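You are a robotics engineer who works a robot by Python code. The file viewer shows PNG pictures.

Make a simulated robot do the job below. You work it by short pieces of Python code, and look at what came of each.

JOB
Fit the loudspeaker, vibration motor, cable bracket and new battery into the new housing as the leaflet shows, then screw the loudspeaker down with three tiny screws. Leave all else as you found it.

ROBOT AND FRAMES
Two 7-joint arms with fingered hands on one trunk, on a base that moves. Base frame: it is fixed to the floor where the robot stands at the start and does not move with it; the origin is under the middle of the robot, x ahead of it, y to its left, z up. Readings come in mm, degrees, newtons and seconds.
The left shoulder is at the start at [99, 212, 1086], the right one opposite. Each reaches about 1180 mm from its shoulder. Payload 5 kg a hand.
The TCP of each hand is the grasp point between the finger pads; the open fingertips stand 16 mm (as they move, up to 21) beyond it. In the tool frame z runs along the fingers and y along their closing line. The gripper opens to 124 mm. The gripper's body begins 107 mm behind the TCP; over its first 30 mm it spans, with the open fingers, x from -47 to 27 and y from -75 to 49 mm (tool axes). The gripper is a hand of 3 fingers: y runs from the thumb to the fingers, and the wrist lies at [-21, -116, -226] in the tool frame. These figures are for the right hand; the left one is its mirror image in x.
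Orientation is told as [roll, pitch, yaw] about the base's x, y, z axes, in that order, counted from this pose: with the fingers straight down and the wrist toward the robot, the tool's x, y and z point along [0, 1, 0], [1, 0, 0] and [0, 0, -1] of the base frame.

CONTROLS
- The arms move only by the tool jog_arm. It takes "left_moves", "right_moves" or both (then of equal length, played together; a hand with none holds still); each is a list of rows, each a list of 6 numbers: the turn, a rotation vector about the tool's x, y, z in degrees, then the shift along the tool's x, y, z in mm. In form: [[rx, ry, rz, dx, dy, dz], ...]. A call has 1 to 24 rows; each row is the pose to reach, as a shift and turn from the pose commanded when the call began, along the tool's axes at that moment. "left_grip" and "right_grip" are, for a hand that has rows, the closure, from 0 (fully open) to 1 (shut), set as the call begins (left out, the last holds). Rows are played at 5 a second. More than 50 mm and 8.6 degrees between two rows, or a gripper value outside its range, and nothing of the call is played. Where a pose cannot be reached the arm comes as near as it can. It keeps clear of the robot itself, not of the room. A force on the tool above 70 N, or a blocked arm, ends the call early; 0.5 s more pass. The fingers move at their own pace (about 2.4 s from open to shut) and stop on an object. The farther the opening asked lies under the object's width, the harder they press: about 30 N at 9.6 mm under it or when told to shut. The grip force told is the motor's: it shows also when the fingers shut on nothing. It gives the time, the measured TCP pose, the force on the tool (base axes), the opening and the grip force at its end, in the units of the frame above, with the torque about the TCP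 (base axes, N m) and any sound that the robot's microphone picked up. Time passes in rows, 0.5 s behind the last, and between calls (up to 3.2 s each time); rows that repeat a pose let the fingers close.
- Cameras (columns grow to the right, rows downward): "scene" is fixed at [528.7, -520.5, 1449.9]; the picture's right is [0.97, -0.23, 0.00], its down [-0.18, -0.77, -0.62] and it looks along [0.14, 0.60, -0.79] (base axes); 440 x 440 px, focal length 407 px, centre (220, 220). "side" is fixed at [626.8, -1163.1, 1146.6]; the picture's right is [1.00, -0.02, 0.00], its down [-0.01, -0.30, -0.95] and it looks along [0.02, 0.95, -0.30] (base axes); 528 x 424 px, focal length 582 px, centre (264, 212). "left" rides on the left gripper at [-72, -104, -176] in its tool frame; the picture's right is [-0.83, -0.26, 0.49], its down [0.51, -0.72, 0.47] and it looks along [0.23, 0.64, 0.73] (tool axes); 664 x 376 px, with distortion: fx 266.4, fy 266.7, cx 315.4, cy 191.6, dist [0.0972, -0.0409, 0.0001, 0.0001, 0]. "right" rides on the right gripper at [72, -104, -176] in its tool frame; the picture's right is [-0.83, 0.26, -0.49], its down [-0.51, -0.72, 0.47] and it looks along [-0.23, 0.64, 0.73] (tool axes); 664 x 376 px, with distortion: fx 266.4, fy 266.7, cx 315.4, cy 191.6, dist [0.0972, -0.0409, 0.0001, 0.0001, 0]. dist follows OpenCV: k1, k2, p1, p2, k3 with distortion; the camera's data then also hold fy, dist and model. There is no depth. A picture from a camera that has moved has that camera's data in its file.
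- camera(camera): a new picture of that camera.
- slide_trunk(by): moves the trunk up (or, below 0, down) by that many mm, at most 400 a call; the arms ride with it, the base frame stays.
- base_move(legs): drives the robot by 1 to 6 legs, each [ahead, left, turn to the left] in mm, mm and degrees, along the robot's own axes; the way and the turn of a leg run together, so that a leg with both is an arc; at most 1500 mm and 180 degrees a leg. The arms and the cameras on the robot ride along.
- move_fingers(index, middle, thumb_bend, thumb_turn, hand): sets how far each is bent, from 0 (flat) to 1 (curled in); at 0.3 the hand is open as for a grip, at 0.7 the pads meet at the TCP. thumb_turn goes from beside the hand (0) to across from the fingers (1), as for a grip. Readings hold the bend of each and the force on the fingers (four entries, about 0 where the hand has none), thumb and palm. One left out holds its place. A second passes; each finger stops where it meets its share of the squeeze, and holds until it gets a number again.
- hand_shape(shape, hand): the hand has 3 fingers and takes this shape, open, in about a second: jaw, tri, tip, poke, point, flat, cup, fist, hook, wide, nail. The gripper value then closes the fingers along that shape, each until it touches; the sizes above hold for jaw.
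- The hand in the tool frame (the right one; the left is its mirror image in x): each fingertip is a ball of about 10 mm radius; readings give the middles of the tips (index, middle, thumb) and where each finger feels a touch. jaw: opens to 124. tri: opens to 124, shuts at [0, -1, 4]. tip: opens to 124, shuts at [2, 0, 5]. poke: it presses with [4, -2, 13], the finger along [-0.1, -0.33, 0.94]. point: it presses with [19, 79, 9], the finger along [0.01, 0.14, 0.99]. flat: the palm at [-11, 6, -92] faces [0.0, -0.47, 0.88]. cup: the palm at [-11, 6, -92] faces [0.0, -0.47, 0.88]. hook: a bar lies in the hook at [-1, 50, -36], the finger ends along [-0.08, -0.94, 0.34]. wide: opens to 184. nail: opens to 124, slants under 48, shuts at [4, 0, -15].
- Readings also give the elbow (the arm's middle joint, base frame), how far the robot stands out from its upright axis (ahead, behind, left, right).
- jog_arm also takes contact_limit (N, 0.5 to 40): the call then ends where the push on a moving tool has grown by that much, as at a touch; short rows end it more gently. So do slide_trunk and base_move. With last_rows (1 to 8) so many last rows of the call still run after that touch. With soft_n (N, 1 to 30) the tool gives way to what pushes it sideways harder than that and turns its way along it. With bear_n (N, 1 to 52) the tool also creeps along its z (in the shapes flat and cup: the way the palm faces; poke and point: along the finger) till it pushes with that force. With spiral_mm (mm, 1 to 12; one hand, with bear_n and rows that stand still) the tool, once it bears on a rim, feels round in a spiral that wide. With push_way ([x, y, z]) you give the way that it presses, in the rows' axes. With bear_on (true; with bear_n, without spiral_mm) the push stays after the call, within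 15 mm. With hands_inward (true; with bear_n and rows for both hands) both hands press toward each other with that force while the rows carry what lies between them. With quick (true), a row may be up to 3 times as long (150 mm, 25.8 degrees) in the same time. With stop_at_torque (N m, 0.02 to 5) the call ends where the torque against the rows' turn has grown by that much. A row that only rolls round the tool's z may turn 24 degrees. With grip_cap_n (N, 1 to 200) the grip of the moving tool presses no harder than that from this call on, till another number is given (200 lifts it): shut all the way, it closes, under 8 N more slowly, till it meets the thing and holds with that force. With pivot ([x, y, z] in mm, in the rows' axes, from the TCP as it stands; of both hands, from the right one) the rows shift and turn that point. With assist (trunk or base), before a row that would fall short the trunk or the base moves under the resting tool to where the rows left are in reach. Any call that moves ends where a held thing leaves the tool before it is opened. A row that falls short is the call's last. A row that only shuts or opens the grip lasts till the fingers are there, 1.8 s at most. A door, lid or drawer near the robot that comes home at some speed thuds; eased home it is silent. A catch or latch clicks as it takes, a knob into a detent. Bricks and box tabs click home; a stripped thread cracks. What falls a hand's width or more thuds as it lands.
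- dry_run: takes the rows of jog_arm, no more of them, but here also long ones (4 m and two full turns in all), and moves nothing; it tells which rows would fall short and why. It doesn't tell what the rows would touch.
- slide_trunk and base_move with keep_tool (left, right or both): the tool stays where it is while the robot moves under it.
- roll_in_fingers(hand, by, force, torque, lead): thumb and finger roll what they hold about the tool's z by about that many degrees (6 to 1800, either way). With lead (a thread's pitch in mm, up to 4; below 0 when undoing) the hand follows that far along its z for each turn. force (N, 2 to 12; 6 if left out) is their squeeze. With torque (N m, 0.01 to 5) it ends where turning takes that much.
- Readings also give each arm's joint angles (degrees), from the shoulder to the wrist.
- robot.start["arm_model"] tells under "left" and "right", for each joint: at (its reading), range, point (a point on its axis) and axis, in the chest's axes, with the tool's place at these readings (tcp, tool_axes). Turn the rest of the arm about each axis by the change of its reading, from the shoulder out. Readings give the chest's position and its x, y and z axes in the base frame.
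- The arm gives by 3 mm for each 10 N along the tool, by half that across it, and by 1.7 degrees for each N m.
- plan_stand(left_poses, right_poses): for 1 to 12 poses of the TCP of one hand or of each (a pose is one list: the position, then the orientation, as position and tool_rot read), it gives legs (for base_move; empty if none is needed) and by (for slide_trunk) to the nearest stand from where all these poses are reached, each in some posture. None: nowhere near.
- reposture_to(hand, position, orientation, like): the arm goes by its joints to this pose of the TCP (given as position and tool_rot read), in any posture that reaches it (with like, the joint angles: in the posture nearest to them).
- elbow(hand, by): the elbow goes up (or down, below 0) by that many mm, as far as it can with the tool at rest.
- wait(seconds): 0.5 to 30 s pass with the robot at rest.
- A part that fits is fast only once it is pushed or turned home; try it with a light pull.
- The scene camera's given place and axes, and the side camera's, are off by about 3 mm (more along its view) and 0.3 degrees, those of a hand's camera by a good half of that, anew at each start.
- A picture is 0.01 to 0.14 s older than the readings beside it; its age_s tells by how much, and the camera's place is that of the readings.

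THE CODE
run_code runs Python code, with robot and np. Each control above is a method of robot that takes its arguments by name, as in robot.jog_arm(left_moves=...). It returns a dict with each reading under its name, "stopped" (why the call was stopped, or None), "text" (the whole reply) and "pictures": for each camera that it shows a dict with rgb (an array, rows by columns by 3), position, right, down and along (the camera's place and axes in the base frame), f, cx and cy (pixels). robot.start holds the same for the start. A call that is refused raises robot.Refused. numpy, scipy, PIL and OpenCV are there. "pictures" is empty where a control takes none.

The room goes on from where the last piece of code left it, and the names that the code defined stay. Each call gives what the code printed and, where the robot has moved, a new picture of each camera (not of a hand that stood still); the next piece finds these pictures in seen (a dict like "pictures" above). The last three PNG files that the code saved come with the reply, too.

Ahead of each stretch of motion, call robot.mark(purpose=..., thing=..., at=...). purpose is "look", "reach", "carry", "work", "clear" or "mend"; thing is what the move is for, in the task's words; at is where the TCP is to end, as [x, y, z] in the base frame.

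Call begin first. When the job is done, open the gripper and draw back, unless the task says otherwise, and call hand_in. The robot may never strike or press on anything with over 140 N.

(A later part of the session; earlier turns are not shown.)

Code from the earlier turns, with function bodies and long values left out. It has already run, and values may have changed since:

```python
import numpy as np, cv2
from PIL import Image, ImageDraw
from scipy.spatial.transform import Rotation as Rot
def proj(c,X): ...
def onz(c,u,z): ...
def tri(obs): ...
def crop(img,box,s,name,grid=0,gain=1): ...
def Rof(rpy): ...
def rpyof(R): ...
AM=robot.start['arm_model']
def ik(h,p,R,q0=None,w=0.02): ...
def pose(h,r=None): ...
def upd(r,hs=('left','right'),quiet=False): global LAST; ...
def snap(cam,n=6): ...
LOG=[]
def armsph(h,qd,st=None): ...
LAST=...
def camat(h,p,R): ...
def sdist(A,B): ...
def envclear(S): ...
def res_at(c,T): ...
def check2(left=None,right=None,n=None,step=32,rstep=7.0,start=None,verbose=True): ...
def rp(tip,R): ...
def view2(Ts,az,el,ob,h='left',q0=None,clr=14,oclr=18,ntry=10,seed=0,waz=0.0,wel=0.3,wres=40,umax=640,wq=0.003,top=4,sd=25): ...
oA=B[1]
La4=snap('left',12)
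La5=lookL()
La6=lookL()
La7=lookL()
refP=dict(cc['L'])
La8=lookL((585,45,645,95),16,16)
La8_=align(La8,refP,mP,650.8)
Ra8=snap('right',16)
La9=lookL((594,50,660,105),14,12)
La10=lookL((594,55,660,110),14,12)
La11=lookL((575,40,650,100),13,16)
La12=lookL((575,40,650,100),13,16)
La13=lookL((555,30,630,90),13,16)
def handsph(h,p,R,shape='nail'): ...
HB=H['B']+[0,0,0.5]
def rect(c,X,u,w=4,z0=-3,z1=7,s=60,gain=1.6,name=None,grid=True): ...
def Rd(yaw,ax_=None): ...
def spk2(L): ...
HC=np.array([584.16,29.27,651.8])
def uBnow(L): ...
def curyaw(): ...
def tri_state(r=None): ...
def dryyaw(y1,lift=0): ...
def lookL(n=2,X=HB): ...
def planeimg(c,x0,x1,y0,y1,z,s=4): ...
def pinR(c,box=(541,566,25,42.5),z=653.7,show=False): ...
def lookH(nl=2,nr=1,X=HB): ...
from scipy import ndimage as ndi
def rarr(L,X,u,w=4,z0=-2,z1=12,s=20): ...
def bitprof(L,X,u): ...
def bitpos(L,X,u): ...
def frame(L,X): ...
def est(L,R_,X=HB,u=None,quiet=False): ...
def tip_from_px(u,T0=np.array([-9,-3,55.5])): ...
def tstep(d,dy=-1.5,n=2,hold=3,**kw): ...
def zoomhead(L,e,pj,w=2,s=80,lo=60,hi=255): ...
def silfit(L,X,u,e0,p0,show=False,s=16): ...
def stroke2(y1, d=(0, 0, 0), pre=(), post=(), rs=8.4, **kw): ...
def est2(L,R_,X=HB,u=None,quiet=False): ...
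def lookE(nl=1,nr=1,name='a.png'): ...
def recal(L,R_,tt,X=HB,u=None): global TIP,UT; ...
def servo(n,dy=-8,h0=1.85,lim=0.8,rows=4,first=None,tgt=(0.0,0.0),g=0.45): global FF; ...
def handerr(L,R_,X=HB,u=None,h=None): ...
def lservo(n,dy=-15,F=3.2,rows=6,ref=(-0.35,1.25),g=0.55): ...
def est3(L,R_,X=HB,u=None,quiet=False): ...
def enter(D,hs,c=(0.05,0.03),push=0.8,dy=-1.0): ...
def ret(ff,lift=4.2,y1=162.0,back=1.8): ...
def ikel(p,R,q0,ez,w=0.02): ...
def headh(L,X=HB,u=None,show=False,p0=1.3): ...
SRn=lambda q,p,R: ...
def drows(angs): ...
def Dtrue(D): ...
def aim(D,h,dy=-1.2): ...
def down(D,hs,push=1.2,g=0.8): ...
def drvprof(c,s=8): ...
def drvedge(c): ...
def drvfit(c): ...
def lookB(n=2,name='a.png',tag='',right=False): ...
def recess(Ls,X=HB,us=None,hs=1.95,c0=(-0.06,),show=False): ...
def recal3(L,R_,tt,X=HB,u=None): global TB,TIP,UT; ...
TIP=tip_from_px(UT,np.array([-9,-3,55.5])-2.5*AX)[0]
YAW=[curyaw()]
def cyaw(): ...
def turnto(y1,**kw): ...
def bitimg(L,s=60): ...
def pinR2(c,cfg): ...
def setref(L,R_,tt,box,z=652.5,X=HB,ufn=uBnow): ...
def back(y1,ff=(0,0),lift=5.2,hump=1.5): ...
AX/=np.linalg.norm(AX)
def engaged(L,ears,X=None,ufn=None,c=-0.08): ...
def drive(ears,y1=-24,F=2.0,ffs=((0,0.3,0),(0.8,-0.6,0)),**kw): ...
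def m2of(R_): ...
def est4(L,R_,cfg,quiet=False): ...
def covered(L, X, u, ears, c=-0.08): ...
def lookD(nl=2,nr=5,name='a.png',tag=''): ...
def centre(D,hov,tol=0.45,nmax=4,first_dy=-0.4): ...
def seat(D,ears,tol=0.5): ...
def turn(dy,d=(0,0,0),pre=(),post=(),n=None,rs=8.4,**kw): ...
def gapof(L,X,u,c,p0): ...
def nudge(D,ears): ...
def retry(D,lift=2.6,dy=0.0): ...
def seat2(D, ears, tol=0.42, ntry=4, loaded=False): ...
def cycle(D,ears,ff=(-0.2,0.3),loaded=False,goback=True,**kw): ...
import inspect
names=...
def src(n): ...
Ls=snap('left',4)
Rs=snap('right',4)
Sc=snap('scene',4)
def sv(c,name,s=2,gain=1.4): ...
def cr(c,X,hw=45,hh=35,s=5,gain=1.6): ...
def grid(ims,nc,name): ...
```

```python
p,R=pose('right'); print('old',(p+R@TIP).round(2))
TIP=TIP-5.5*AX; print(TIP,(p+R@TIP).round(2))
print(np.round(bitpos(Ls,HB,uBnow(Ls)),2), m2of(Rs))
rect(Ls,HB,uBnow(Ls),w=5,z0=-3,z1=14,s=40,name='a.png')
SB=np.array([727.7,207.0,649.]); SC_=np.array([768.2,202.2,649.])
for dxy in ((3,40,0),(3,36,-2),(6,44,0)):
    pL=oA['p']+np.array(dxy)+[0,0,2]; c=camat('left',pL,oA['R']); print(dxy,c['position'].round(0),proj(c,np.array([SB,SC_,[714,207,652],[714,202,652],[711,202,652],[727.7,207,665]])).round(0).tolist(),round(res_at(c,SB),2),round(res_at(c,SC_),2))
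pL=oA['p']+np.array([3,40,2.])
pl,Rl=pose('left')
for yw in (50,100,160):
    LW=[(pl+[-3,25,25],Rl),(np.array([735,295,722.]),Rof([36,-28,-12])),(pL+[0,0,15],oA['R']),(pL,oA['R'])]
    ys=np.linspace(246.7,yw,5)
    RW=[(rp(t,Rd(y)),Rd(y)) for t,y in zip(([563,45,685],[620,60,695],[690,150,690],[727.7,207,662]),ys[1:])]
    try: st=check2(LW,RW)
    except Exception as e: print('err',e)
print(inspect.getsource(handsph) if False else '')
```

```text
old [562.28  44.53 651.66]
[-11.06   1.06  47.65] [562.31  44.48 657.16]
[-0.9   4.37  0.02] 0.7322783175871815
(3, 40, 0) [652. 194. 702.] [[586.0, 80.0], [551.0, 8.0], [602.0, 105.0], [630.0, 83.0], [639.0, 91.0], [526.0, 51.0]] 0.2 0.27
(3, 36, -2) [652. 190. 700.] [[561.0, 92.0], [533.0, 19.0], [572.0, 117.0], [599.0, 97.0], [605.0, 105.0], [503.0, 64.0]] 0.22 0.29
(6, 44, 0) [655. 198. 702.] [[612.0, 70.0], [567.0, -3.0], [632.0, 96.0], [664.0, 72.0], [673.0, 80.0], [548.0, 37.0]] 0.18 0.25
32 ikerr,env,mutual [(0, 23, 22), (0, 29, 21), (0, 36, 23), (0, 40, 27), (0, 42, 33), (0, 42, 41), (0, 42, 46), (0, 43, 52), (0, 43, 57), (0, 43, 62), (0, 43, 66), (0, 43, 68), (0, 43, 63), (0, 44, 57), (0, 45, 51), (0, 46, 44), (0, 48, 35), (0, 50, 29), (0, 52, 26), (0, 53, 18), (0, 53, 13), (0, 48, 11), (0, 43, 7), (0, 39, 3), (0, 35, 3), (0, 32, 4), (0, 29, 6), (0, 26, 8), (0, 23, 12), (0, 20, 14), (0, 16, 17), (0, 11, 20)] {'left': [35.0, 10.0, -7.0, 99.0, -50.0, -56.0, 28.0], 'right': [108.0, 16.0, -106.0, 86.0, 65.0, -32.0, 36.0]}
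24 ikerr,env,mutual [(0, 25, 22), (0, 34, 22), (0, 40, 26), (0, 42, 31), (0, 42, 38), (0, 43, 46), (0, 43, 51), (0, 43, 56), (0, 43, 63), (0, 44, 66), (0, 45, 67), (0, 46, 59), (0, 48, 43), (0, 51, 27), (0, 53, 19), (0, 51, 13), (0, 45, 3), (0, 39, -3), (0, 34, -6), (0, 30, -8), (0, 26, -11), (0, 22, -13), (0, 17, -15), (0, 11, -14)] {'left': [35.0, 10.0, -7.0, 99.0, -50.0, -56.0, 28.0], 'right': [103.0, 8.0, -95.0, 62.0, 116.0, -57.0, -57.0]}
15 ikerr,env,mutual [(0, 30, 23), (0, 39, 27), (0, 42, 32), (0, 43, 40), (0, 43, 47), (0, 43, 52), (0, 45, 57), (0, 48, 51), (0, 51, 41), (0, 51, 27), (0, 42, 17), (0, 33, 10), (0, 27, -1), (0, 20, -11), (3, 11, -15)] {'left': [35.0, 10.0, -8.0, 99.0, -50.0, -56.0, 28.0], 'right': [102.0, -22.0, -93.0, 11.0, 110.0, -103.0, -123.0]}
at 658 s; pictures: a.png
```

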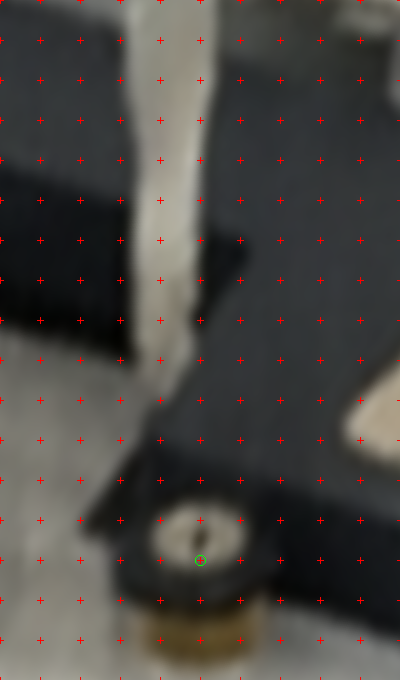

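```python
qr=np.array(LAST['right_joint angles']); ql=np.array([35.0,10.0,-7.0,99.0,-50.0,-56.0,28.0])
ql,e=ik('left',pL,oA['R'],ql); SL=armsph('left',ql)+handsph('left',pL,oA['R']); na=len(armsph('left',ql))
print([(np.round(x).tolist(),r) for x,r in SL]); print(envclear(SL).round())
for yw in (-20,0,20,35,50,70):
    out=[]
    for t in ([727.7,207,651],[711,207,652],[768,202,651],[722,207,662]):
        q=np.array([108.0,16.0,-106.0,86.0,65.0,-32.0,36.0+50-yw]); p=rp(t,Rd(yw)); q,e=ik('right',p,Rd(yw),q); S_=armsph('right',q)+handsph('right',p,Rd(yw)); D_=sdist(SL,S_); i,j=np.unravel_index(D_.argmin(),D_.shape)
        out.append((round(e),round(D_.min()),int(i),int(j),round(envclear(S_).min())))
    print(yw,out,q.round())
print(AM['right']['range'])
```

```text
[([112.0, 252.0, 951.0], 75), ([131.0, 268.0, 853.0], 75), ([156.0, 289.0, 723.0], 72), ([228.0, 281.0, 721.0], 52), ([301.0, 273.0, 718.0], 50), ([373.0, 262.0, 734.0], 65), ([422.0, 254.0, 745.0], 78), ([475.0, 246.0, 756.0], 65), ([533.0, 237.0, 769.0], 45), ([591.0, 228.0, 782.0], 52), ([590.0, 227.0, 782.0], 42), ([633.0, 254.0, 772.0], 42), ([674.0, 280.0, 762.0], 42), ([710.0, 305.0, 750.0], 40), ([748.0, 320.0, 750.0], 36), ([781.0, 336.0, 748.0], 28), ([799.0, 356.0, 724.0], 20), ([795.0, 368.0, 701.0], 14), ([773.0, 368.0, 683.0], 12), ([760.0, 355.0, 716.0], 24), ([704.0, 310.0, 716.0], 26), ([698.0, 328.0, 687.0], 22), ([705.0, 352.0, 660.0], 16), ([726.0, 359.0, 661.0], 12), ([745.0, 364.0, 668.0], 12), ([652.0, 194.0, 702.0], 22), ([632.0, 200.0, 728.0], 22)]
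[338. 259. 183. 133.  69.  18.  11.  35.  68.  74.  84.  74.  67.  66.  78.  94. 102. 107. 105.  92.  56.  57.  81.  92.  98.  24.  50. 744. 697. 654. 602.
 532. 446. 386. 350. 317. 259. 269. 226. 185. 148. 119. 100.  82.  84. 102. 107. 156. 161. 161. 145. 127. 209. 233. 754. 734. 712. 660. 589. 502. 440. 400.
 362. 297. 308. 265. 224. 191. 160. 141. 140. 155. 177. 171. 211. 225. 230. 216. 200. 266. 286.]
-20 [(0, -10, 11, 21, 47), (0, -22, 11, 21, 48), (0, 12, 12, 21, 47), (0, -15, 11, 21, 58)] [ 117.    1. -119.   90.   45.  -74.  130.]
0 [(0, -6, 25, 22, 47), (0, -17, 26, 22, 48), (0, 25, 25, 22, 47), (0, -5, 26, 22, 58)] [ 112.    9. -112.   93.   36.  -65.  110.]
20 [(0, -5, 25, 22, 47), (0, -11, 25, 22, 48), (0, 30, 25, 22, 47), (0, 1, 26, 22, 58)] [ 107.   14. -106.   93.   36.  -52.   85.]
35 [(0, 5, 25, 22, 47), (0, -3, 25, 22, 48), (0, 39, 25, 22, 47), (0, 9, 25, 22, 58)] [ 106.   16. -104.   91.   45.  -42.   64.]
50 [(0, 18, 25, 22, 47), (0, 4, 25, 23, 48), (0, 42, 14, 16, 47), (0, 17, 13, 16, 58)] [ 108.   16. -106.   87.   63.  -33.   37.]
70 [(0, 2, 13, 16, 47), (0, -7, 13, 16, 48), (0, 25, 14, 16, 47), (0, -1, 13, 16, 58)] [102.  16. -96.  79.  89. -39.  -9.]
[[-66.0, 170.0], [-23.0, 147.0], [-147.0, 147.0], [2.0, 144.0], [-164.0, 164.0], [-115.0, 115.0], [-172.0, 172.0]]
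at 658 s; pictures: none, as the robot has not moved
```

```python
def robs(yw,tips,q0):
    S=[]
    for t in tips:
        p=rp(t,Rd(yw)); q,e=ik('right',p,Rd(yw),np.array(q0,float)); S+=armsph('right',q)+handsph('right',p,Rd(yw))
    return S
res={}
for yw in (50,62):
    ob=robs(yw,([727.7,207,651],[711,207,652],[711,202,652],[768,202,651]),[108.0,16.0,-106.0,86.0,65.0,-32.0,36.0+50-yw])
    print(yw); res[yw]=view2([[727.7,207,650],[713,207,652],[713,202,652],[720,204,656]],-170,30,ob,q0=[list(oA['q']),list(LAST['left_joint angles'])],ntry=6,oclr=16,clr=16,top=3)
    o=res[yw][0]; c=camat('left',o['p'],o['R']); print(proj(c,SC_).round(),res_at(c,SC_))
```

```text
50
{'p': [704.0, 288.0, 485.0], 'rpy': [-13.0, 16.0, 29.0], 'cam': [676.0, 236.0, 694.0], 'res': 0.13, 'az': 144.0, 'el': 38.0, 'u': [612.0, 45.0], 'env': 16.0, 'obs': 16.0, 'q': [38.0, 14.0, -3.0, 86.0, 12.0, -69.0, 37.0], 'elbow': [180.0, 327.0, 735.0], 'cost': 14.0}
{'p': [760.0, 383.0, 672.0], 'rpy': [40.0, -31.0, 6.0], 'cam': [645.0, 201.0, 694.0], 'res': 0.16, 'az': -177.0, 'el': 29.0, 'u': [609.0, 32.0], 'env': 16.0, 'obs': 16.0, 'q': [38.0, 24.0, -22.0, 99.0, -48.0, -65.0, 42.0], 'elbow': [170.0, 397.0, 757.0], 'cost': 21.0}
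{'p': [682.0, 354.0, 555.0], 'rpy': [9.0, 6.0, 32.0], 'cam': [658.0, 226.0, 727.0], 'res': 0.19, 'az': 161.0, 'el': 50.0, 'u': [618.0, 36.0], 'env': 45.0, 'obs': 16.0, 'q': [44.0, 35.0, -28.0, 96.0, 6.0, -81.0, 57.0], 'elbow': [204.0, 473.0, 807.0], 'cost': 29.0}
[ 566. -106.] 0.17801152257674477
62
{'p': [690.0, 280.0, 485.0], 'rpy': [-15.0, 21.0, 28.0], 'cam': [674.0, 245.0, 698.0], 'res': 0.15, 'az': 138.0, 'el': 37.0, 'u': [618.0, 45.0], 'env': 20.0, 'obs': 16.0, 'q': [38.0, 14.0, -1.0, 85.0, 17.0, -72.0, 35.0], 'elbow': [181.0, 326.0, 735.0], 'cost': 17.0}
{'p': [747.0, 381.0, 603.0], 'rpy': [20.0, -22.0, 22.0], 'cam': [656.0, 207.0, 694.0], 'res': 0.15, 'az': 179.0, 'el': 34.0, 'u': [604.0, 41.0], 'env': 16.0, 'obs': 16.0, 'q': [38.0, 24.0, -19.0, 96.0, -32.0, -66.0, 50.0], 'elbow': [172.0, 396.0, 757.0], 'cost': 18.0}
{'p': [692.0, 348.0, 541.0], 'rpy': [5.0, 4.0, 32.0], 'cam': [661.0, 226.0, 717.0], 'res': 0.17, 'az': 160.0, 'el': 46.0, 'u': [616.0, 36.0], 'env': 39.0, 'obs': 16.0, 'q': [43.0, 34.0, -28.0, 95.0, 6.0, -77.0, 59.0], 'elbow': [200.0, 469.0, 803.0], 'cost': 24.0}
[ 576. -107.] 0.18395708064765603
at 658 s; pictures: none, as the robot has not moved
```

```python
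from scipy.interpolate import PchipInterpolator as PCH
def curve(keys,N):
    # keys: list of (s, vector); smooth through them
    s=[k[0] for k in keys]; V=np.array([np.r_[k[1]] for k in keys],float); return PCH(s,V)(np.clip(np.arange(1,N+1)/N,s[0],s[-1]))
def lposes(keys,N): return [(v[:3],Rof(v[3:])) for v in curve(keys,N)]
def rposes(keys,N): return [(rp(v[:3],Rd(v[3])),Rd(v[3])) for v in curve(keys,N)]
def torows(h,ps):
    p,R=pose(h); rows=[]; last=np.zeros(3)
    for a,B in ps:
        rv=Rot.from_matrix(R.T@B).as_rotvec(degrees=True); n=np.linalg.norm(rv)
        if n>1e-6:
            alt=rv*(1-360/n)
            if np.linalg.norm(alt-last)<np.linalg.norm(rv-last): rv=alt
        last=rv; rows.append([float(x) for x in np.r_[rv,R.T@(a-p)]])
    return rows
def check3(Lp_=None,Rp_=None):
    N=len(Lp_ or Rp_); ps={'left':Lp_ or [pose('left')]*N,'right':Rp_ or [pose('right')]*N}; qs={h:np.array(LAST[h+'_joint angles']) for h in ps}; out=[]; mx={}
    for k in range(N):
        S={}; e=0; ev=999
        for h in ps:
            qs[h],ee=ik(h,*ps[h][k],qs[h]); e=max(e,ee); S[h]=armsph(h,qs[h])+handsph(h,*ps[h][k]); ev=min(ev,envclear(S[h]).min())
        out.append((round(e),round(ev),round(sdist(S['left'],S['right']).min())))
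    for h in ps:
        seq=[pose(h)]+ps[h]; mx[h]=(round(max(np.linalg.norm(a[0]-b[0]) for a,b in zip(seq,seq[1:])),1),round(max(np.degrees(Rot.from_matrix(a[1].T@b[1]).magnitude()) for a,b in zip(seq,seq[1:])),1))
    print(out,mx,{h:qs[h].round().tolist() for h in qs})
def play(Lp_=None,Rp_=None,dryrun=False,**kw):
    a={}
    if Lp_: a['left_moves']=torows('left',Lp_)
    if Rp_: a['right_moves']=torows('right',Rp_)
    if dryrun: r=robot.dry_run(**a); print(r['text']); return r
    r=robot.jog_arm(**a,**kw); upd(r,quiet=True); p,R=pose('right')
    print('t',r['t'],r['stopped'],'L',r['left_position'],r['left_tool_rot'],r['left_wrist_force'],r['left_elbow'],'| R tip',(p+R@TIP).round(1),'yaw %.1f'%curyaw(),r['right_wrist_force'],np.array(r['right_finger forces'])[[0,1,4]],r['right_elbow'],[l for l in r['text'].split('\n') if 'sound' in l or 'heard' in l or 'short' in l]); return r
def tipnow(): p,R=pose('right'); return p+R@TIP
oP=res[50][1]; print(oP['p'],oP['rpy'])
pl,Rl=pose('left'); t0=tipnow()
LK=[(0,np.r_[pl,rpyof(Rl)]),(0.12,np.r_[pl+[-3,25,22],33,-26.5,-44]),(0.45,[738,305,722,37,-29,-13]),(0.68,np.r_[oP['p']+[-2,-4,16],oP['rpy']]),(0.8,np.r_[oP['p'],oP['rpy']]),(1,np.r_[oP['p'],oP['rpy']])]
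RK=[(0,np.r_[t0,cyaw()]),(0.12,np.r_[t0+[2,0,22],cyaw()-23.6]),(0.45,[640,55,692,cyaw()-88.5]),(0.75,[715,135,688,cyaw()-147.5]),(0.92,[727.5,200,670,cyaw()-181]),(1,[727.7,207,660,50])]
LP=lposes(LK,24); RP=rposes(RK,24); check3(LP,RP); r=play(LP,RP,dryrun=True)
```

```text
[760.1  383.21 671.69] [ 40.46 -30.56   6.24]
[(0, 26, 22), (0, 35, 25), (0, 39, 31), (0, 40, 40), (0, 41, 50), (0, 42, 59), (0, 43, 70), (0, 45, 79), (0, 49, 74), (0, 55, 68), (0, 56, 62), (0, 47, 55), (0, 37, 49), (0, 28, 46), (0, 21, 43), (0, 15, 45), (0, 11, 47), (0, 7, 43), (0, 4, 36), (0, 4, 29), (0, 4, 22), (0, 4, 19), (0, 4, 20), (0, 4, 23)] {'left': (np.float64(18.6), np.float64(5.1)), 'right': (np.float64(20.7), np.float64(8.2))} {'left': [34.0, 9.0, -6.0, 99.0, -54.0, -51.0, 29.0], 'right': [108.0, 16.0, -106.0, 86.0, 65.0, -32.0, 36.0]}
every row is in reach
left fingertips at the last pose, as now bent (base frame): [[775.0, 373.0, 688.0], [734.0, 354.0, 714.0], [738.0, 369.0, 669.0]]
right fingertips at the last pose, as now bent (base frame): [[730.0, 220.0, 704.0], [739.0, 201.0, 704.0], [717.0, 199.0, 705.0]]
at 658 s; pictures: scene, side
```

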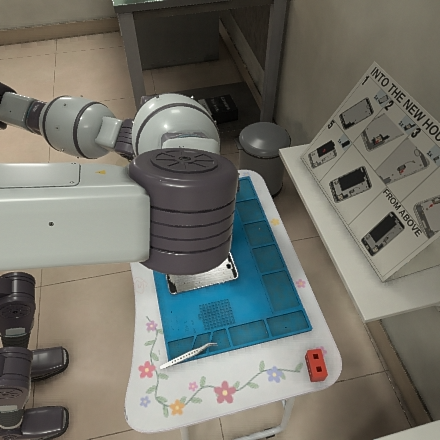

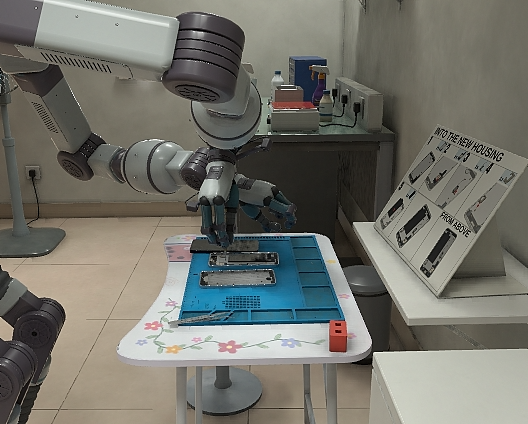

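```python
print(type(LOG[-1]), len(LOG))
last=None
for r in LOG:
    if isinstance(r,dict) and 'left_position' in r and r['t']>100:
        k=tuple(np.round(np.array(r['left_position'])/8))
        if k!=last: print(r['t'],r['left_position'],r['left_tool_rot'],r.get('left_elbow'),r.get('left_joint angles'))
        last=k
```

```text
<class 'dict'> 338
101.2 [604.2, 205.5, 690.9] [2.2, -25.4, 15.6] [5.0, 310.1, 725.3] [17.3, 12.9, -14.9, 126.8, -30.1, -60.7, 39.9]
113.9 [603.9, 205.4, 691.0] [2.2, -25.4, 15.6] [5.0, 310.1, 725.3] [17.3, 12.9, -14.9, 126.8, -30.1, -60.7, 39.8]
116.3 [604.3, 205.6, 691.0] [2.2, -25.4, 15.6] [6.7, 309.4, 728.6] [17.3, 12.9, -14.9, 126.9, -30.0, -60.7, 39.8]
138.6 [514.8, -129.7, 682.6] [0.1, 0.4, -50.8] [206.8, 294.5, 733.9] [43.4, 13.2, -45.9, 119.1, 18.5, -80.6, 3.1]
139.6 [513.8, -126.8, 645.6] [0.0, 0.3, -50.7] [196.6, 303.1, 731.0] [41.7, 14.1, -46.3, 116.3, 17.9, -76.0, 2.1]
141.0 [514.7, -128.1, 643.5] [-0.1, 0.2, -50.7] [193.8, 304.4, 733.1] [41.6, 14.1, -46.3, 116.1, 17.8, -75.7, 2.0]
144.3 [513.8, -127.0, 659.6] [0.0, 0.3, -50.7] [199.0, 299.5, 738.2] [42.1, 13.9, -46.1, 117.6, 18.1, -77.6, 2.4]
146.0 [511.9, -128.5, 662.9] [-14.1, 0.0, -50.8] [198.8, 304.4, 733.5] [42.0, 13.9, -40.0, 114.3, 33.7, -76.3, 1.7]
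149.9 [548.4, -98.5, 770.2] [-84.1, -0.2, 4.9] [18.4, 312.0, 724.4] [18.7, 13.5, -22.6, 117.1, 63.1, -26.3, 32.1]
157.1 [543.8, -64.5, 774.6] [-84.1, -0.1, 4.9] [13.8, 344.9, 736.3] [18.0, 17.7, -21.0, 118.6, 67.9, -25.6, 31.1]
162.3 [757.9, 339.0, 667.0] [37.9, -27.6, 9.1] [197.0, 400.5, 766.8] [42.2, 25.5, -29.7, 99.3, -43.1, -73.5, 43.7]
179.7 [706.8, 160.2, 692.7] [32.0, -26.4, -47.9] [183.7, 541.8, 856.0] [43.7, 46.6, -43.8, 114.5, -10.0, -31.7, 26.5]
219.5 [616.8, 44.2, 671.8] [3.5, -5.2, -106.0] [408.7, 511.5, 1011.9] [91.9, 43.2, -88.6, 98.2, 104.4, -49.0, -68.0]
221.6 [621.5, 41.9, 649.9] [3.5, -4.7, -105.9] [410.9, 504.4, 1001.1] [90.5, 41.8, -88.5, 95.9, 103.7, -48.7, -69.2]
227.3 [619.9, 41.2, 659.7] [3.5, -4.7, -105.9] [410.3, 505.7, 1002.7] [90.9, 42.2, -88.1, 96.8, 103.5, -49.1, -68.3]
230.1 [605.1, -25.7, 737.5] [69.9, -0.1, -102.3] [231.2, 526.5, 861.2] [52.2, 44.7, -62.9, 122.6, -2.5, -21.9, -34.3]
264.9 [565.5, -6.7, 752.0] [69.9, -0.1, -102.3] [195.3, 549.5, 870.3] [47.4, 48.3, -60.7, 128.4, -4.9, -23.0, -33.6]
268.4 [706.7, 159.8, 691.9] [32.0, -26.1, -47.5] [143.2, 491.2, 803.0] [35.0, 38.0, -30.1, 114.5, 1.9, -31.2, 4.8]
337.5 [706.7, 159.2, 692.1] [32.1, -26.2, -47.5] [138.3, 489.4, 804.8] [35.0, 37.9, -30.1, 114.4, 2.0, -31.2, 4.7]
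338.5 [706.8, 159.2, 692.0] [32.1, -26.2, -47.5] [138.3, 489.4, 804.8] [35.0, 37.9, -30.1, 114.5, 1.9, -31.2, 4.7]
353.5 [706.7, 159.3, 692.1] [32.1, -26.2, -47.5] [142.1, 493.2, 802.7] [35.1, 38.0, -30.1, 114.6, 2.0, -31.3, 4.7]
354.8 [706.8, 159.2, 692.0] [32.1, -26.2, -47.5] [142.1, 493.2, 802.7] [35.1, 38.0, -30.1, 114.5, 2.0, -31.3, 4.7]
404.1 [706.7, 159.2, 692.1] [31.9, -26.2, -47.5] [142.5, 493.3, 805.6] [35.0, 37.9, -30.2, 114.4, 1.9, -31.1, 4.7]
406.3 [706.7, 159.3, 692.0] [31.9, -26.2, -47.5] [142.5, 493.3, 805.6] [35.0, 37.9, -30.2, 114.4, 1.9, -31.1, 4.7]
423.3 [706.7, 159.2, 692.2] [31.9, -26.2, -47.5] [143.3, 491.0, 807.1] [35.1, 38.0, -30.1, 114.6, 2.0, -31.3, 4.7]
426.3 [706.8, 159.3, 692.0] [31.9, -26.2, -47.5] [143.3, 491.0, 807.1] [35.1, 38.0, -30.1, 114.6, 2.0, -31.3, 4.7]
433.0 [706.7, 159.0, 692.1] [31.9, -26.2, -47.5] [143.3, 491.0, 807.1] [35.0, 38.0, -30.1, 114.5, 2.0, -31.2, 4.7]
434.1 [706.8, 159.3, 692.0] [31.9, -26.2, -47.5] [143.3, 491.0, 807.1] [35.0, 38.0, -30.1, 114.5, 2.0, -31.2, 4.7]
474.1 [706.6, 159.3, 692.1] [32.0, -26.2, -47.5] [141.2, 494.4, 806.1] [35.0, 37.9, -30.1, 114.5, 2.0, -31.2, 4.7]
489.8 [706.7, 159.2, 692.0] [32.0, -26.2, -47.5] [141.2, 494.4, 806.1] [35.0, 38.0, -30.1, 114.5, 2.0, -31.2, 4.7]
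496.3 [706.8, 159.4, 692.1] [31.9, -26.1, -47.5] [141.2, 494.4, 806.1] [35.0, 37.9, -30.1, 114.5, 2.0, -31.2, 4.7]
501.4 [706.8, 159.6, 691.8] [31.9, -26.1, -47.5] [141.2, 491.9, 804.5] [35.0, 37.9, -30.1, 114.4, 1.9, -31.2, 4.7]
511.8 [706.7, 159.1, 692.1] [31.9, -26.2, -47.5] [143.5, 494.3, 806.7] [35.0, 37.9, -30.1, 114.5, 2.0, -31.2, 4.7]
517.1 [706.7, 158.9, 691.9] [31.9, -26.2, -47.5] [143.5, 494.3, 806.7] [35.0, 37.9, -30.1, 114.5, 2.0, -31.2, 4.7]
517.6 [706.7, 159.2, 692.1] [31.9, -26.2, -47.5] [143.5, 494.3, 806.7] [35.0, 37.9, -30.1, 114.5, 2.0, -31.2, 4.7]
519.0 [706.7, 159.3, 691.6] [31.9, -26.2, -47.5] [142.2, 492.1, 807.4] [34.9, 37.9, -30.2, 114.3, 1.9, -31.0, 4.7]
525.3 [706.8, 159.3, 692.3] [32.0, -26.2, -47.5] [143.2, 491.5, 803.4] [35.1, 38.0, -30.1, 114.6, 2.0, -31.3, 4.7]
526.0 [706.8, 159.3, 692.0] [32.0, -26.2, -47.5] [143.2, 491.5, 803.4] [35.1, 38.0, -30.1, 114.6, 2.0, -31.3, 4.7]
527.3 [706.6, 159.2, 692.1] [32.0, -26.2, -47.5] [143.2, 491.5, 803.4] [35.1, 38.0, -30.1, 114.6, 2.0, -31.3, 4.7]
528.7 [706.7, 159.3, 692.0] [32.0, -26.2, -47.5] [143.2, 491.5, 803.4] [35.1, 38.0, -30.1, 114.6, 2.0, -31.3, 4.7]
534.8 [706.7, 159.2, 692.1] [32.0, -26.2, -47.5] [140.8, 492.2, 802.6] [35.0, 37.9, -30.1, 114.5, 2.0, -31.2, 4.7]
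547.9 [706.8, 159.2, 692.0] [32.0, -26.2, -47.5] [141.3, 491.0, 806.1] [35.0, 37.9, -30.1, 114.5, 2.0, -31.2, 4.7]
549.2 [706.6, 159.2, 692.1] [32.0, -26.2, -47.5] [141.1, 491.2, 803.8] [35.0, 37.9, -30.1, 114.5, 2.0, -31.2, 4.7]
562.3 [706.8, 159.1, 691.8] [32.0, -26.2, -47.5] [139.7, 488.3, 804.9] [34.9, 37.9, -30.2, 114.4, 1.9, -31.1, 4.7]
566.4 [706.7, 159.2, 692.1] [32.0, -26.2, -47.5] [139.7, 488.3, 804.9] [34.9, 37.9, -30.2, 114.4, 1.9, -31.1, 4.7]
579.4 [706.8, 159.2, 691.7] [31.9, -26.2, -47.5] [139.7, 488.3, 804.9] [34.9, 37.9, -30.2, 114.3, 1.9, -31.1, 4.7]
597.3 [706.7, 159.0, 692.2] [32.0, -26.2, -47.4] [139.7, 488.3, 804.9] [34.9, 37.9, -30.2, 114.4, 1.9, -31.1, 4.7]
603.0 [706.8, 159.2, 692.0] [32.0, -26.2, -47.4] [141.7, 492.8, 803.6] [35.1, 38.0, -30.1, 114.5, 2.0, -31.2, 4.7]
605.7 [706.6, 159.2, 692.1] [32.0, -26.2, -47.4] [141.7, 492.8, 803.6] [35.1, 38.0, -30.1, 114.5, 2.0, -31.2, 4.7]
618.9 [706.8, 159.1, 691.9] [32.0, -26.2, -47.5] [141.7, 492.8, 803.6] [35.0, 37.9, -30.1, 114.5, 2.0, -31.2, 4.7]
620.4 [706.7, 159.2, 692.1] [32.0, -26.2, -47.5] [141.7, 492.8, 803.6] [35.0, 38.0, -30.1, 114.5, 2.0, -31.2, 4.7]
622.9 [706.8, 159.2, 692.0] [32.0, -26.2, -47.5] [141.7, 492.8, 803.6] [35.0, 38.0, -30.1, 114.5, 2.0, -31.2, 4.7]
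625.8 [706.7, 159.2, 692.1] [32.0, -26.2, -47.5] [141.5, 491.0, 805.1] [35.0, 37.9, -30.1, 114.5, 2.0, -31.2, 4.7]
640.7 [706.8, 159.2, 692.0] [32.0, -26.2, -47.5] [142.8, 494.6, 805.7] [35.0, 37.9, -30.2, 114.4, 1.9, -31.1, 4.7]
647.3 [706.5, 159.0, 692.2] [32.0, -26.2, -47.5] [141.6, 490.6, 807.8] [35.0, 37.9, -30.2, 114.4, 2.0, -31.1, 4.7]
657.9 [706.7, 159.0, 691.9] [32.1, -26.2, -47.5] [138.9, 494.1, 804.1] [34.9, 37.9, -30.2, 114.3, 1.9, -31.0, 4.7]
at 658 s; pictures: none, as the robot has not moved
```

```python
pP=oP['p']+[0,0,10]
LK=[(0,np.r_[pl,rpyof(Rl)]),(0.12,np.r_[pl+[-3,25,22],33,-26.5,-44]),(0.45,[738,305,724,37,-29,-13]),(0.68,np.r_[pP+[-2,-4,14],oP['rpy']]),(0.8,np.r_[pP,oP['rpy']]),(1,np.r_[pP,oP['rpy']])]
LP=lposes(LK,24); check3(LP,RP)
robot.mark(purpose='reach',thing='second tiny screw',at=[float(x) for x in RP[-1][0]])
r=play(LP,RP); YAW[0]=50
def clr():
    S={h:armsph(h,np.array(LAST[h+'_joint angles']))+handsph(h,*pose(h)) for h in ('left','right')}; print('env',{h:round(envclear(S[h]).min()) for h in S},'mutual',round(sdist(S['left'],S['right']).min()))
clr(); tri_state()
Lp2=snap('left',4); Rp2=snap('right',4); sv(Lp2,'a.png'); cr(Lp2,(724,207,654),60,45,8).save('b.png')
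```

```text
[(0, 26, 22), (0, 34, 25), (0, 39, 31), (0, 41, 40), (0, 42, 49), (0, 43, 58), (0, 45, 69), (0, 47, 78), (0, 51, 73), (0, 56, 68), (0, 57, 61), (0, 48, 54), (0, 39, 48), (0, 31, 43), (0, 25, 41), (0, 20, 41), (0, 17, 42), (0, 13, 41), (0, 11, 34), (0, 11, 28), (0, 11, 20), (0, 11, 17), (0, 11, 19), (0, 11, 24)] {'left': (np.float64(18.3), np.float64(5.1)), 'right': (np.float64(20.7), np.float64(8.2))} {'left': [34.0, 10.0, -6.0, 100.0, -53.0, -52.0, 28.0], 'right': [108.0, 16.0, -106.0, 86.0, 65.0, -32.0, 36.0]}
t 663.1 None L [760.7, 384.5, 681.2] [40.3, -30.4, 6.2] [-0.2, 0.1, -0.6] [147.2, 301.8, 725.2] | R tip [728.3 207.1 661.5] yaw 49.7 [0.3, 0.0, -0.4] [2.1 2.  2.4] [547.6, -300.5, 1107.6] []
env {'left': 12, 'right': 57} mutual 25
centre [-4.2  2.1] gaps im,mt,ti [110. 117. 133.] ff [2.1 2.  2.4] normal [-0.15 -0.06  0.99]
at 663 s; pictures: scene, right, left, side, a.png, b.png
```

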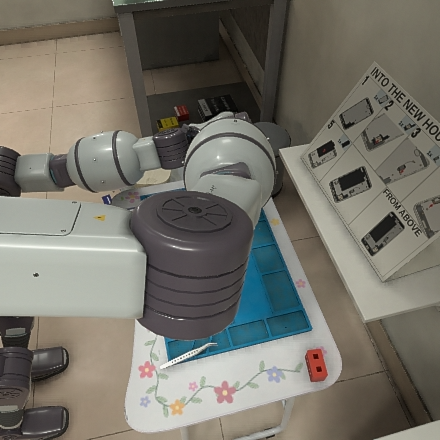

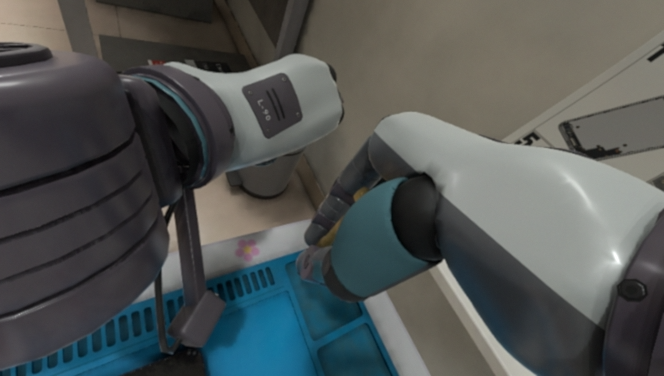

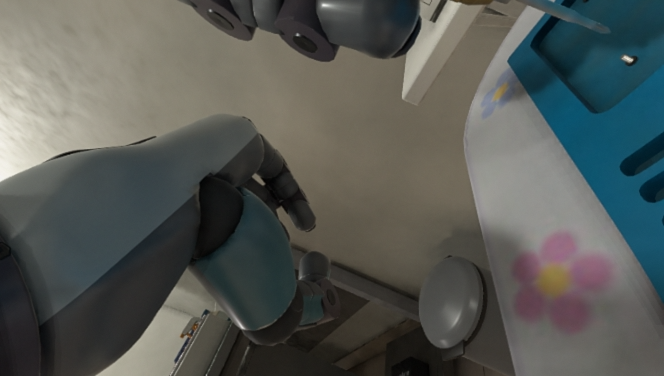

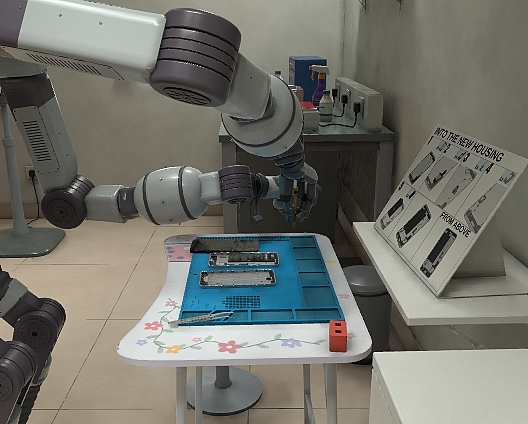

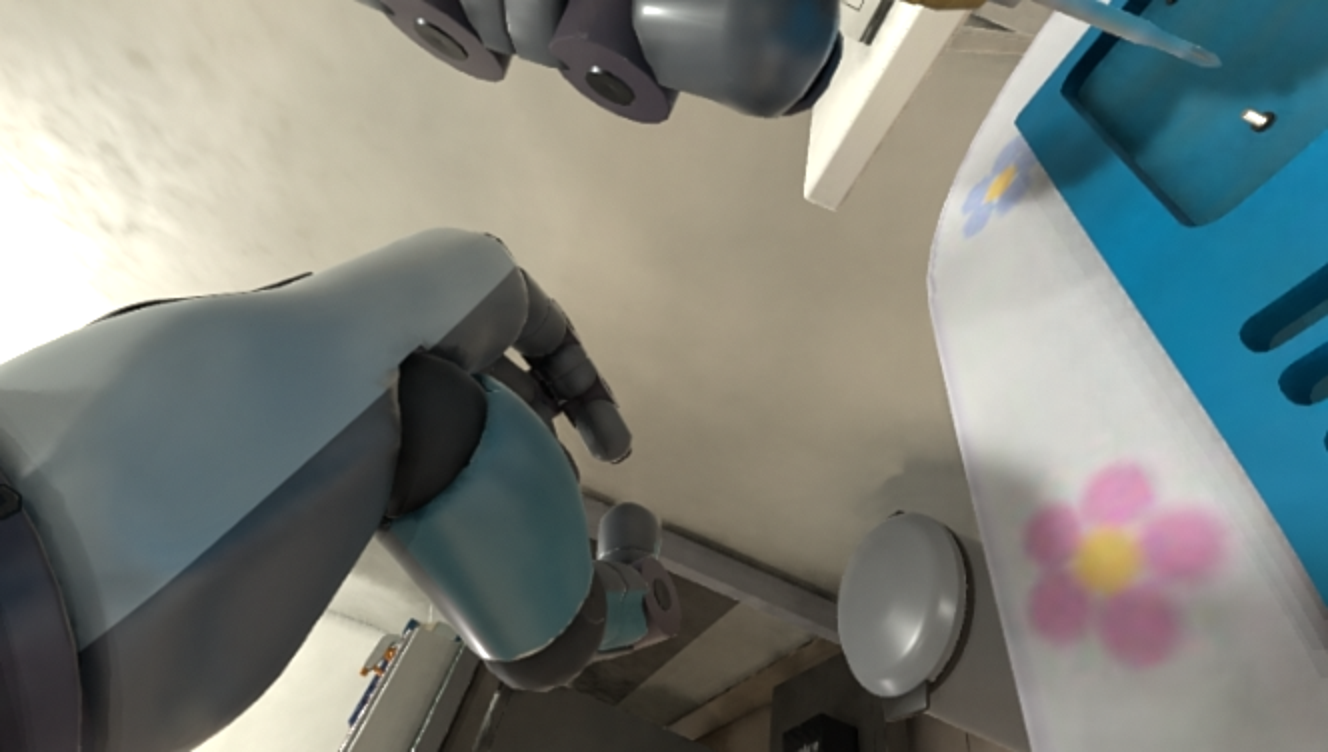

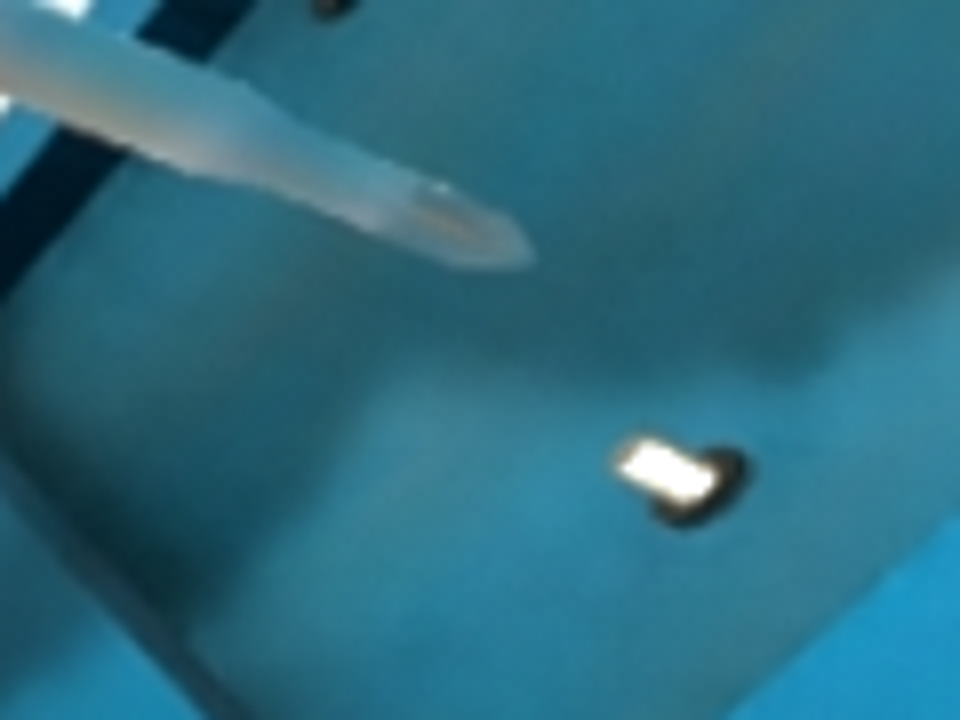

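```python
crop(Lp2['rgb'],(580,10,650,80),14,'a.png',grid=5,gain=1.6)
print(proj(Lp2,SB),proj(Lp2,tipnow()),Lp2['position'])
sv(Rp2,'b.png',2,1.6); print(m2of(Rp2))
```

```text
[629.87  49.23] [579.49  25.45] [644.9 201.3 702.8]
1.0905709267416124
at 663 s; pictures: a.png, b.png
```

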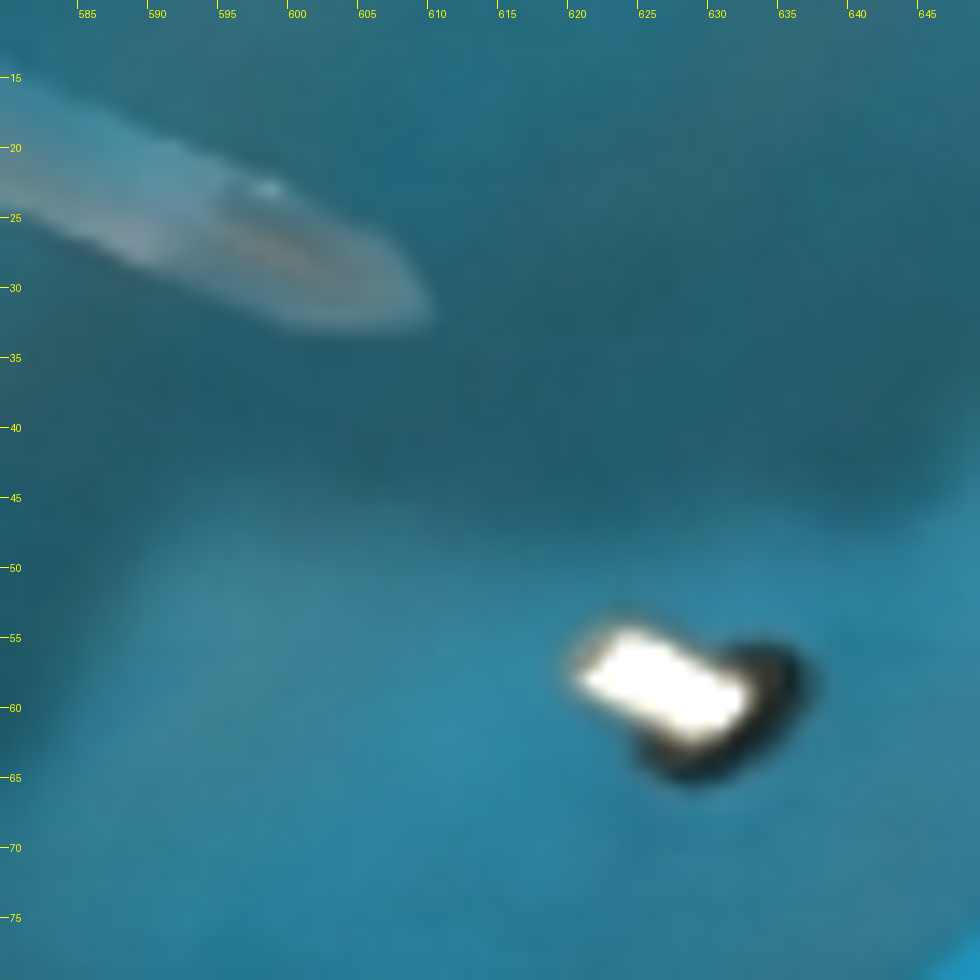

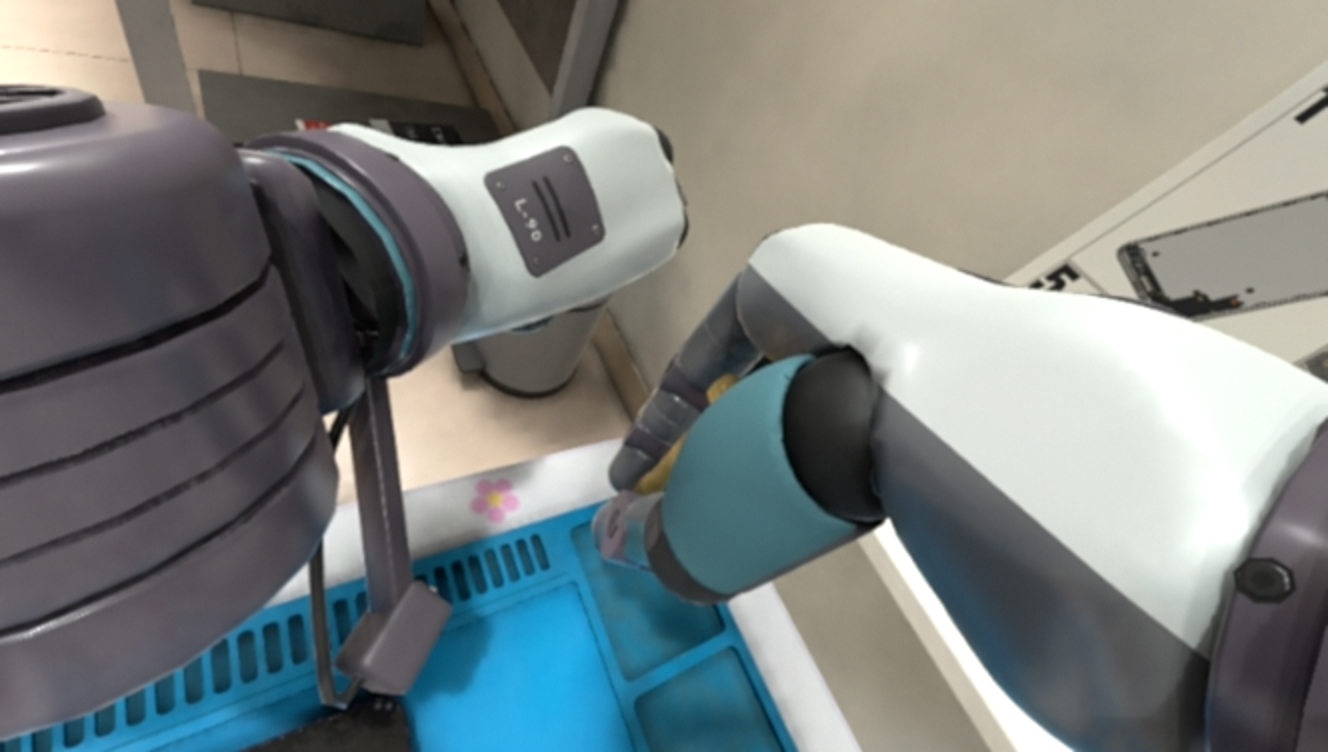

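```python
def pim(c,box,z,s=8,gain=1.6): return Image.fromarray(np.clip(planeimg(c,*box,z,s)*gain,0,255).astype(np.uint8)[::-1])
bx=(670,785,150,240)
grid([pim(refP,bx,651.4,6),pim(Lp2,bx,651.4,6),pim(Rp2,bx,651.4,6),pim(La8_,bx,651.4,6)],2,'a.png')
print(refP['position'],La8['position'],La8_['position'])
```

```text
[647.98 153.24 702.05] [648.  153.9 701. ] [647.87 153.33 703.4 ]
at 663 s; pictures: a.png
```

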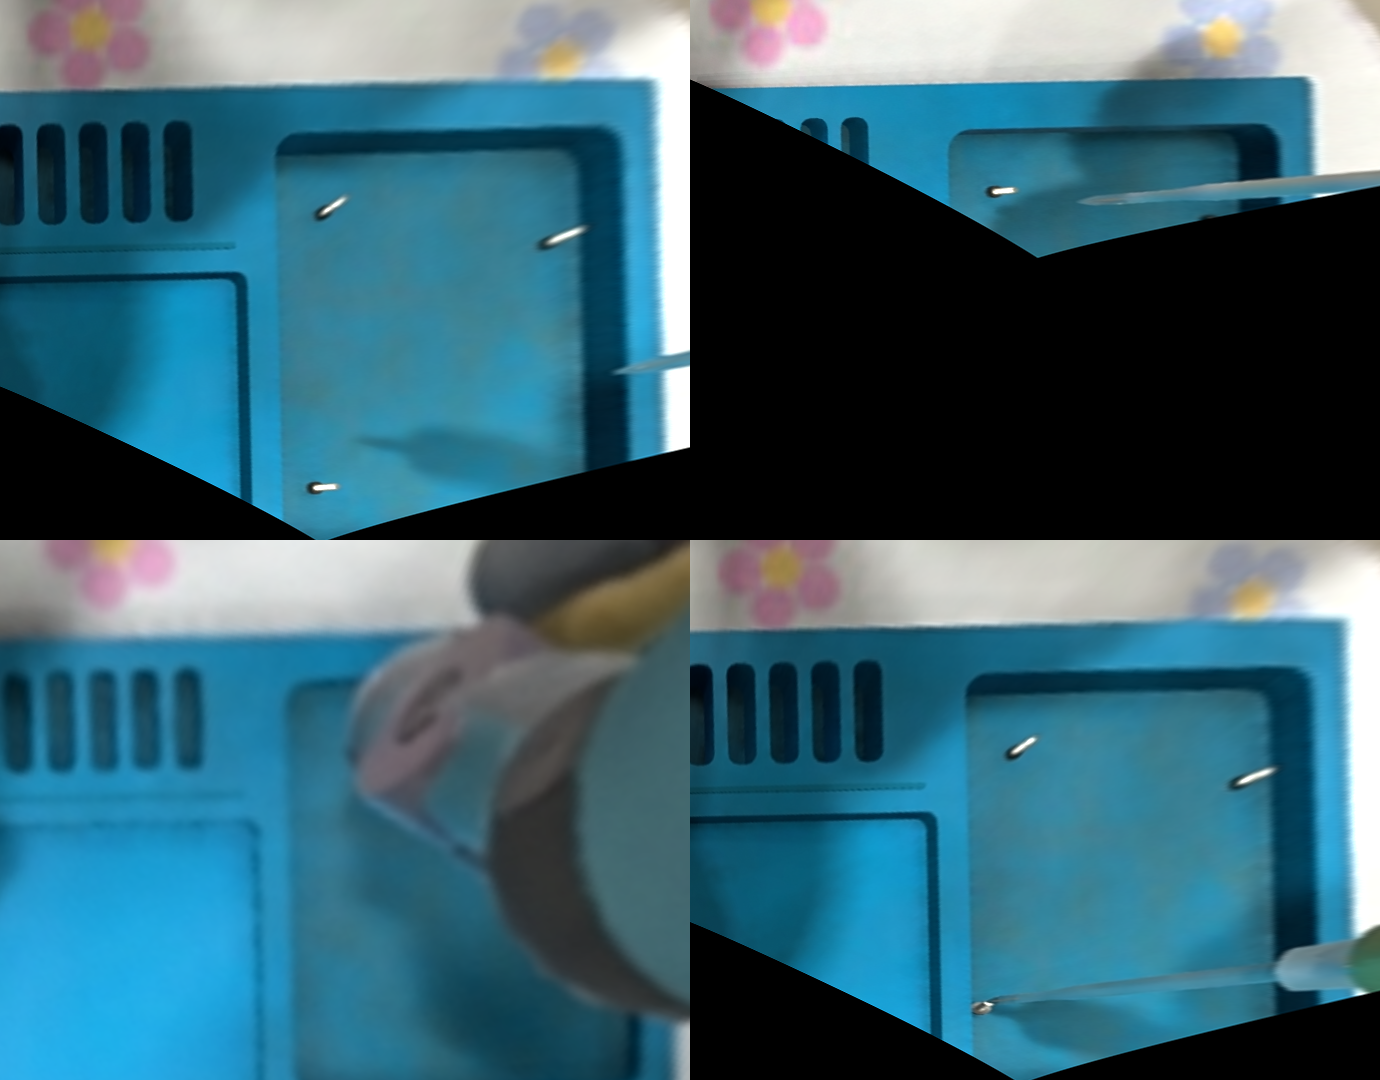

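```python
def shifted(c,d): e=dict(c); e['position']=np.array(c['position'],float)+d; return e
Lp2_=shifted(Lp2,[0,-1.4,2.3])
def regplane(c,ref,box,z,m=4,s=4,mask=None):
    f=lambda I:(lambda g:(ndi.gaussian_filter(g,s*0.45)-ndi.gaussian_filter(g,s*1.6)))(np.log(np.maximum(I,0)+15)).astype(np.float32)
    A=f(planeimg(ref,*box,z,s).mean(2)); d=shifted(c,0)
    for it in range(2):
        mm=m if it==0 else 1
        B=f(planeimg(d,box[0]-mm,box[1]+mm,box[2]-mm,box[3]+mm,z,s).mean(2)); M=cv2.matchTemplate(B,A,cv2.TM_CCOEFF_NORMED); i,j=np.unravel_index(M.argmax(),M.shape); sp=lambda a,b,c_:.5*(a-c_)/(a-2*b+c_)
        di=sp(M[i-1,j],M[i,j],M[i+1,j]) if 0<i<M.shape[0]-1 else 0; dj=sp(M[i,j-1],M[i,j],M[i,j+1]) if 0<j<M.shape[1]-1 else 0
        d['position']=d['position']-np.array([(j+dj)/s-mm,(i+di)/s-mm,0])
    return d,round(float(M.max()),2)
Rp2_,q=regplane(Rp2,refP,(680,722,199,223),651.4); print(q,Rp2_['position']-Rp2['position'])
UTP=proj(Rp2,tipnow()); print(UTP)
print('screw',onz(Lp2_,(631.5,60.5),648.9),'top',onz(Lp2_,(622.3,55.8),651.3))
print(tri([(Lp2_,(610.3,32.3)),(Rp2_,UTP)]))
for z in (655,656,657,658,659,660,661): print(onz(Lp2_,(610.3,32.3),z).round(1),onz(Rp2_,UTP,z).round(1))
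grid([pim(refP,bx,651.4,6),pim(Lp2_,bx,651.4,6),pim(Rp2_,bx,651.4,6)],2,'a.png')
```

```text
0.94 [-1.68  1.19  0.  ]
[300.12 266.33]
screw [727.73 207.23 648.9 ] top [727.85 207.21 651.3 ]
(array([727.47, 206.66, 658.51]), [array([-12.75,   8.39]), array([0.41, 2.48])])
[732.3 204.8 655. ] [729.6 209.8 655. ]
[730.5 204.7 656. ] [729.2 209.6 656. ]
[728.8 204.6 657. ] [728.7 209.3 657. ]
[727.  204.5 658. ] [728.2 209.1 658. ]
[725.3 204.4 659. ] [727.8 208.9 659. ]
[723.5 204.3 660. ] [727.3 208.6 660. ]
[721.8 204.2 661. ] [726.8 208.4 661. ]
at 663 s; pictures: a.png
```

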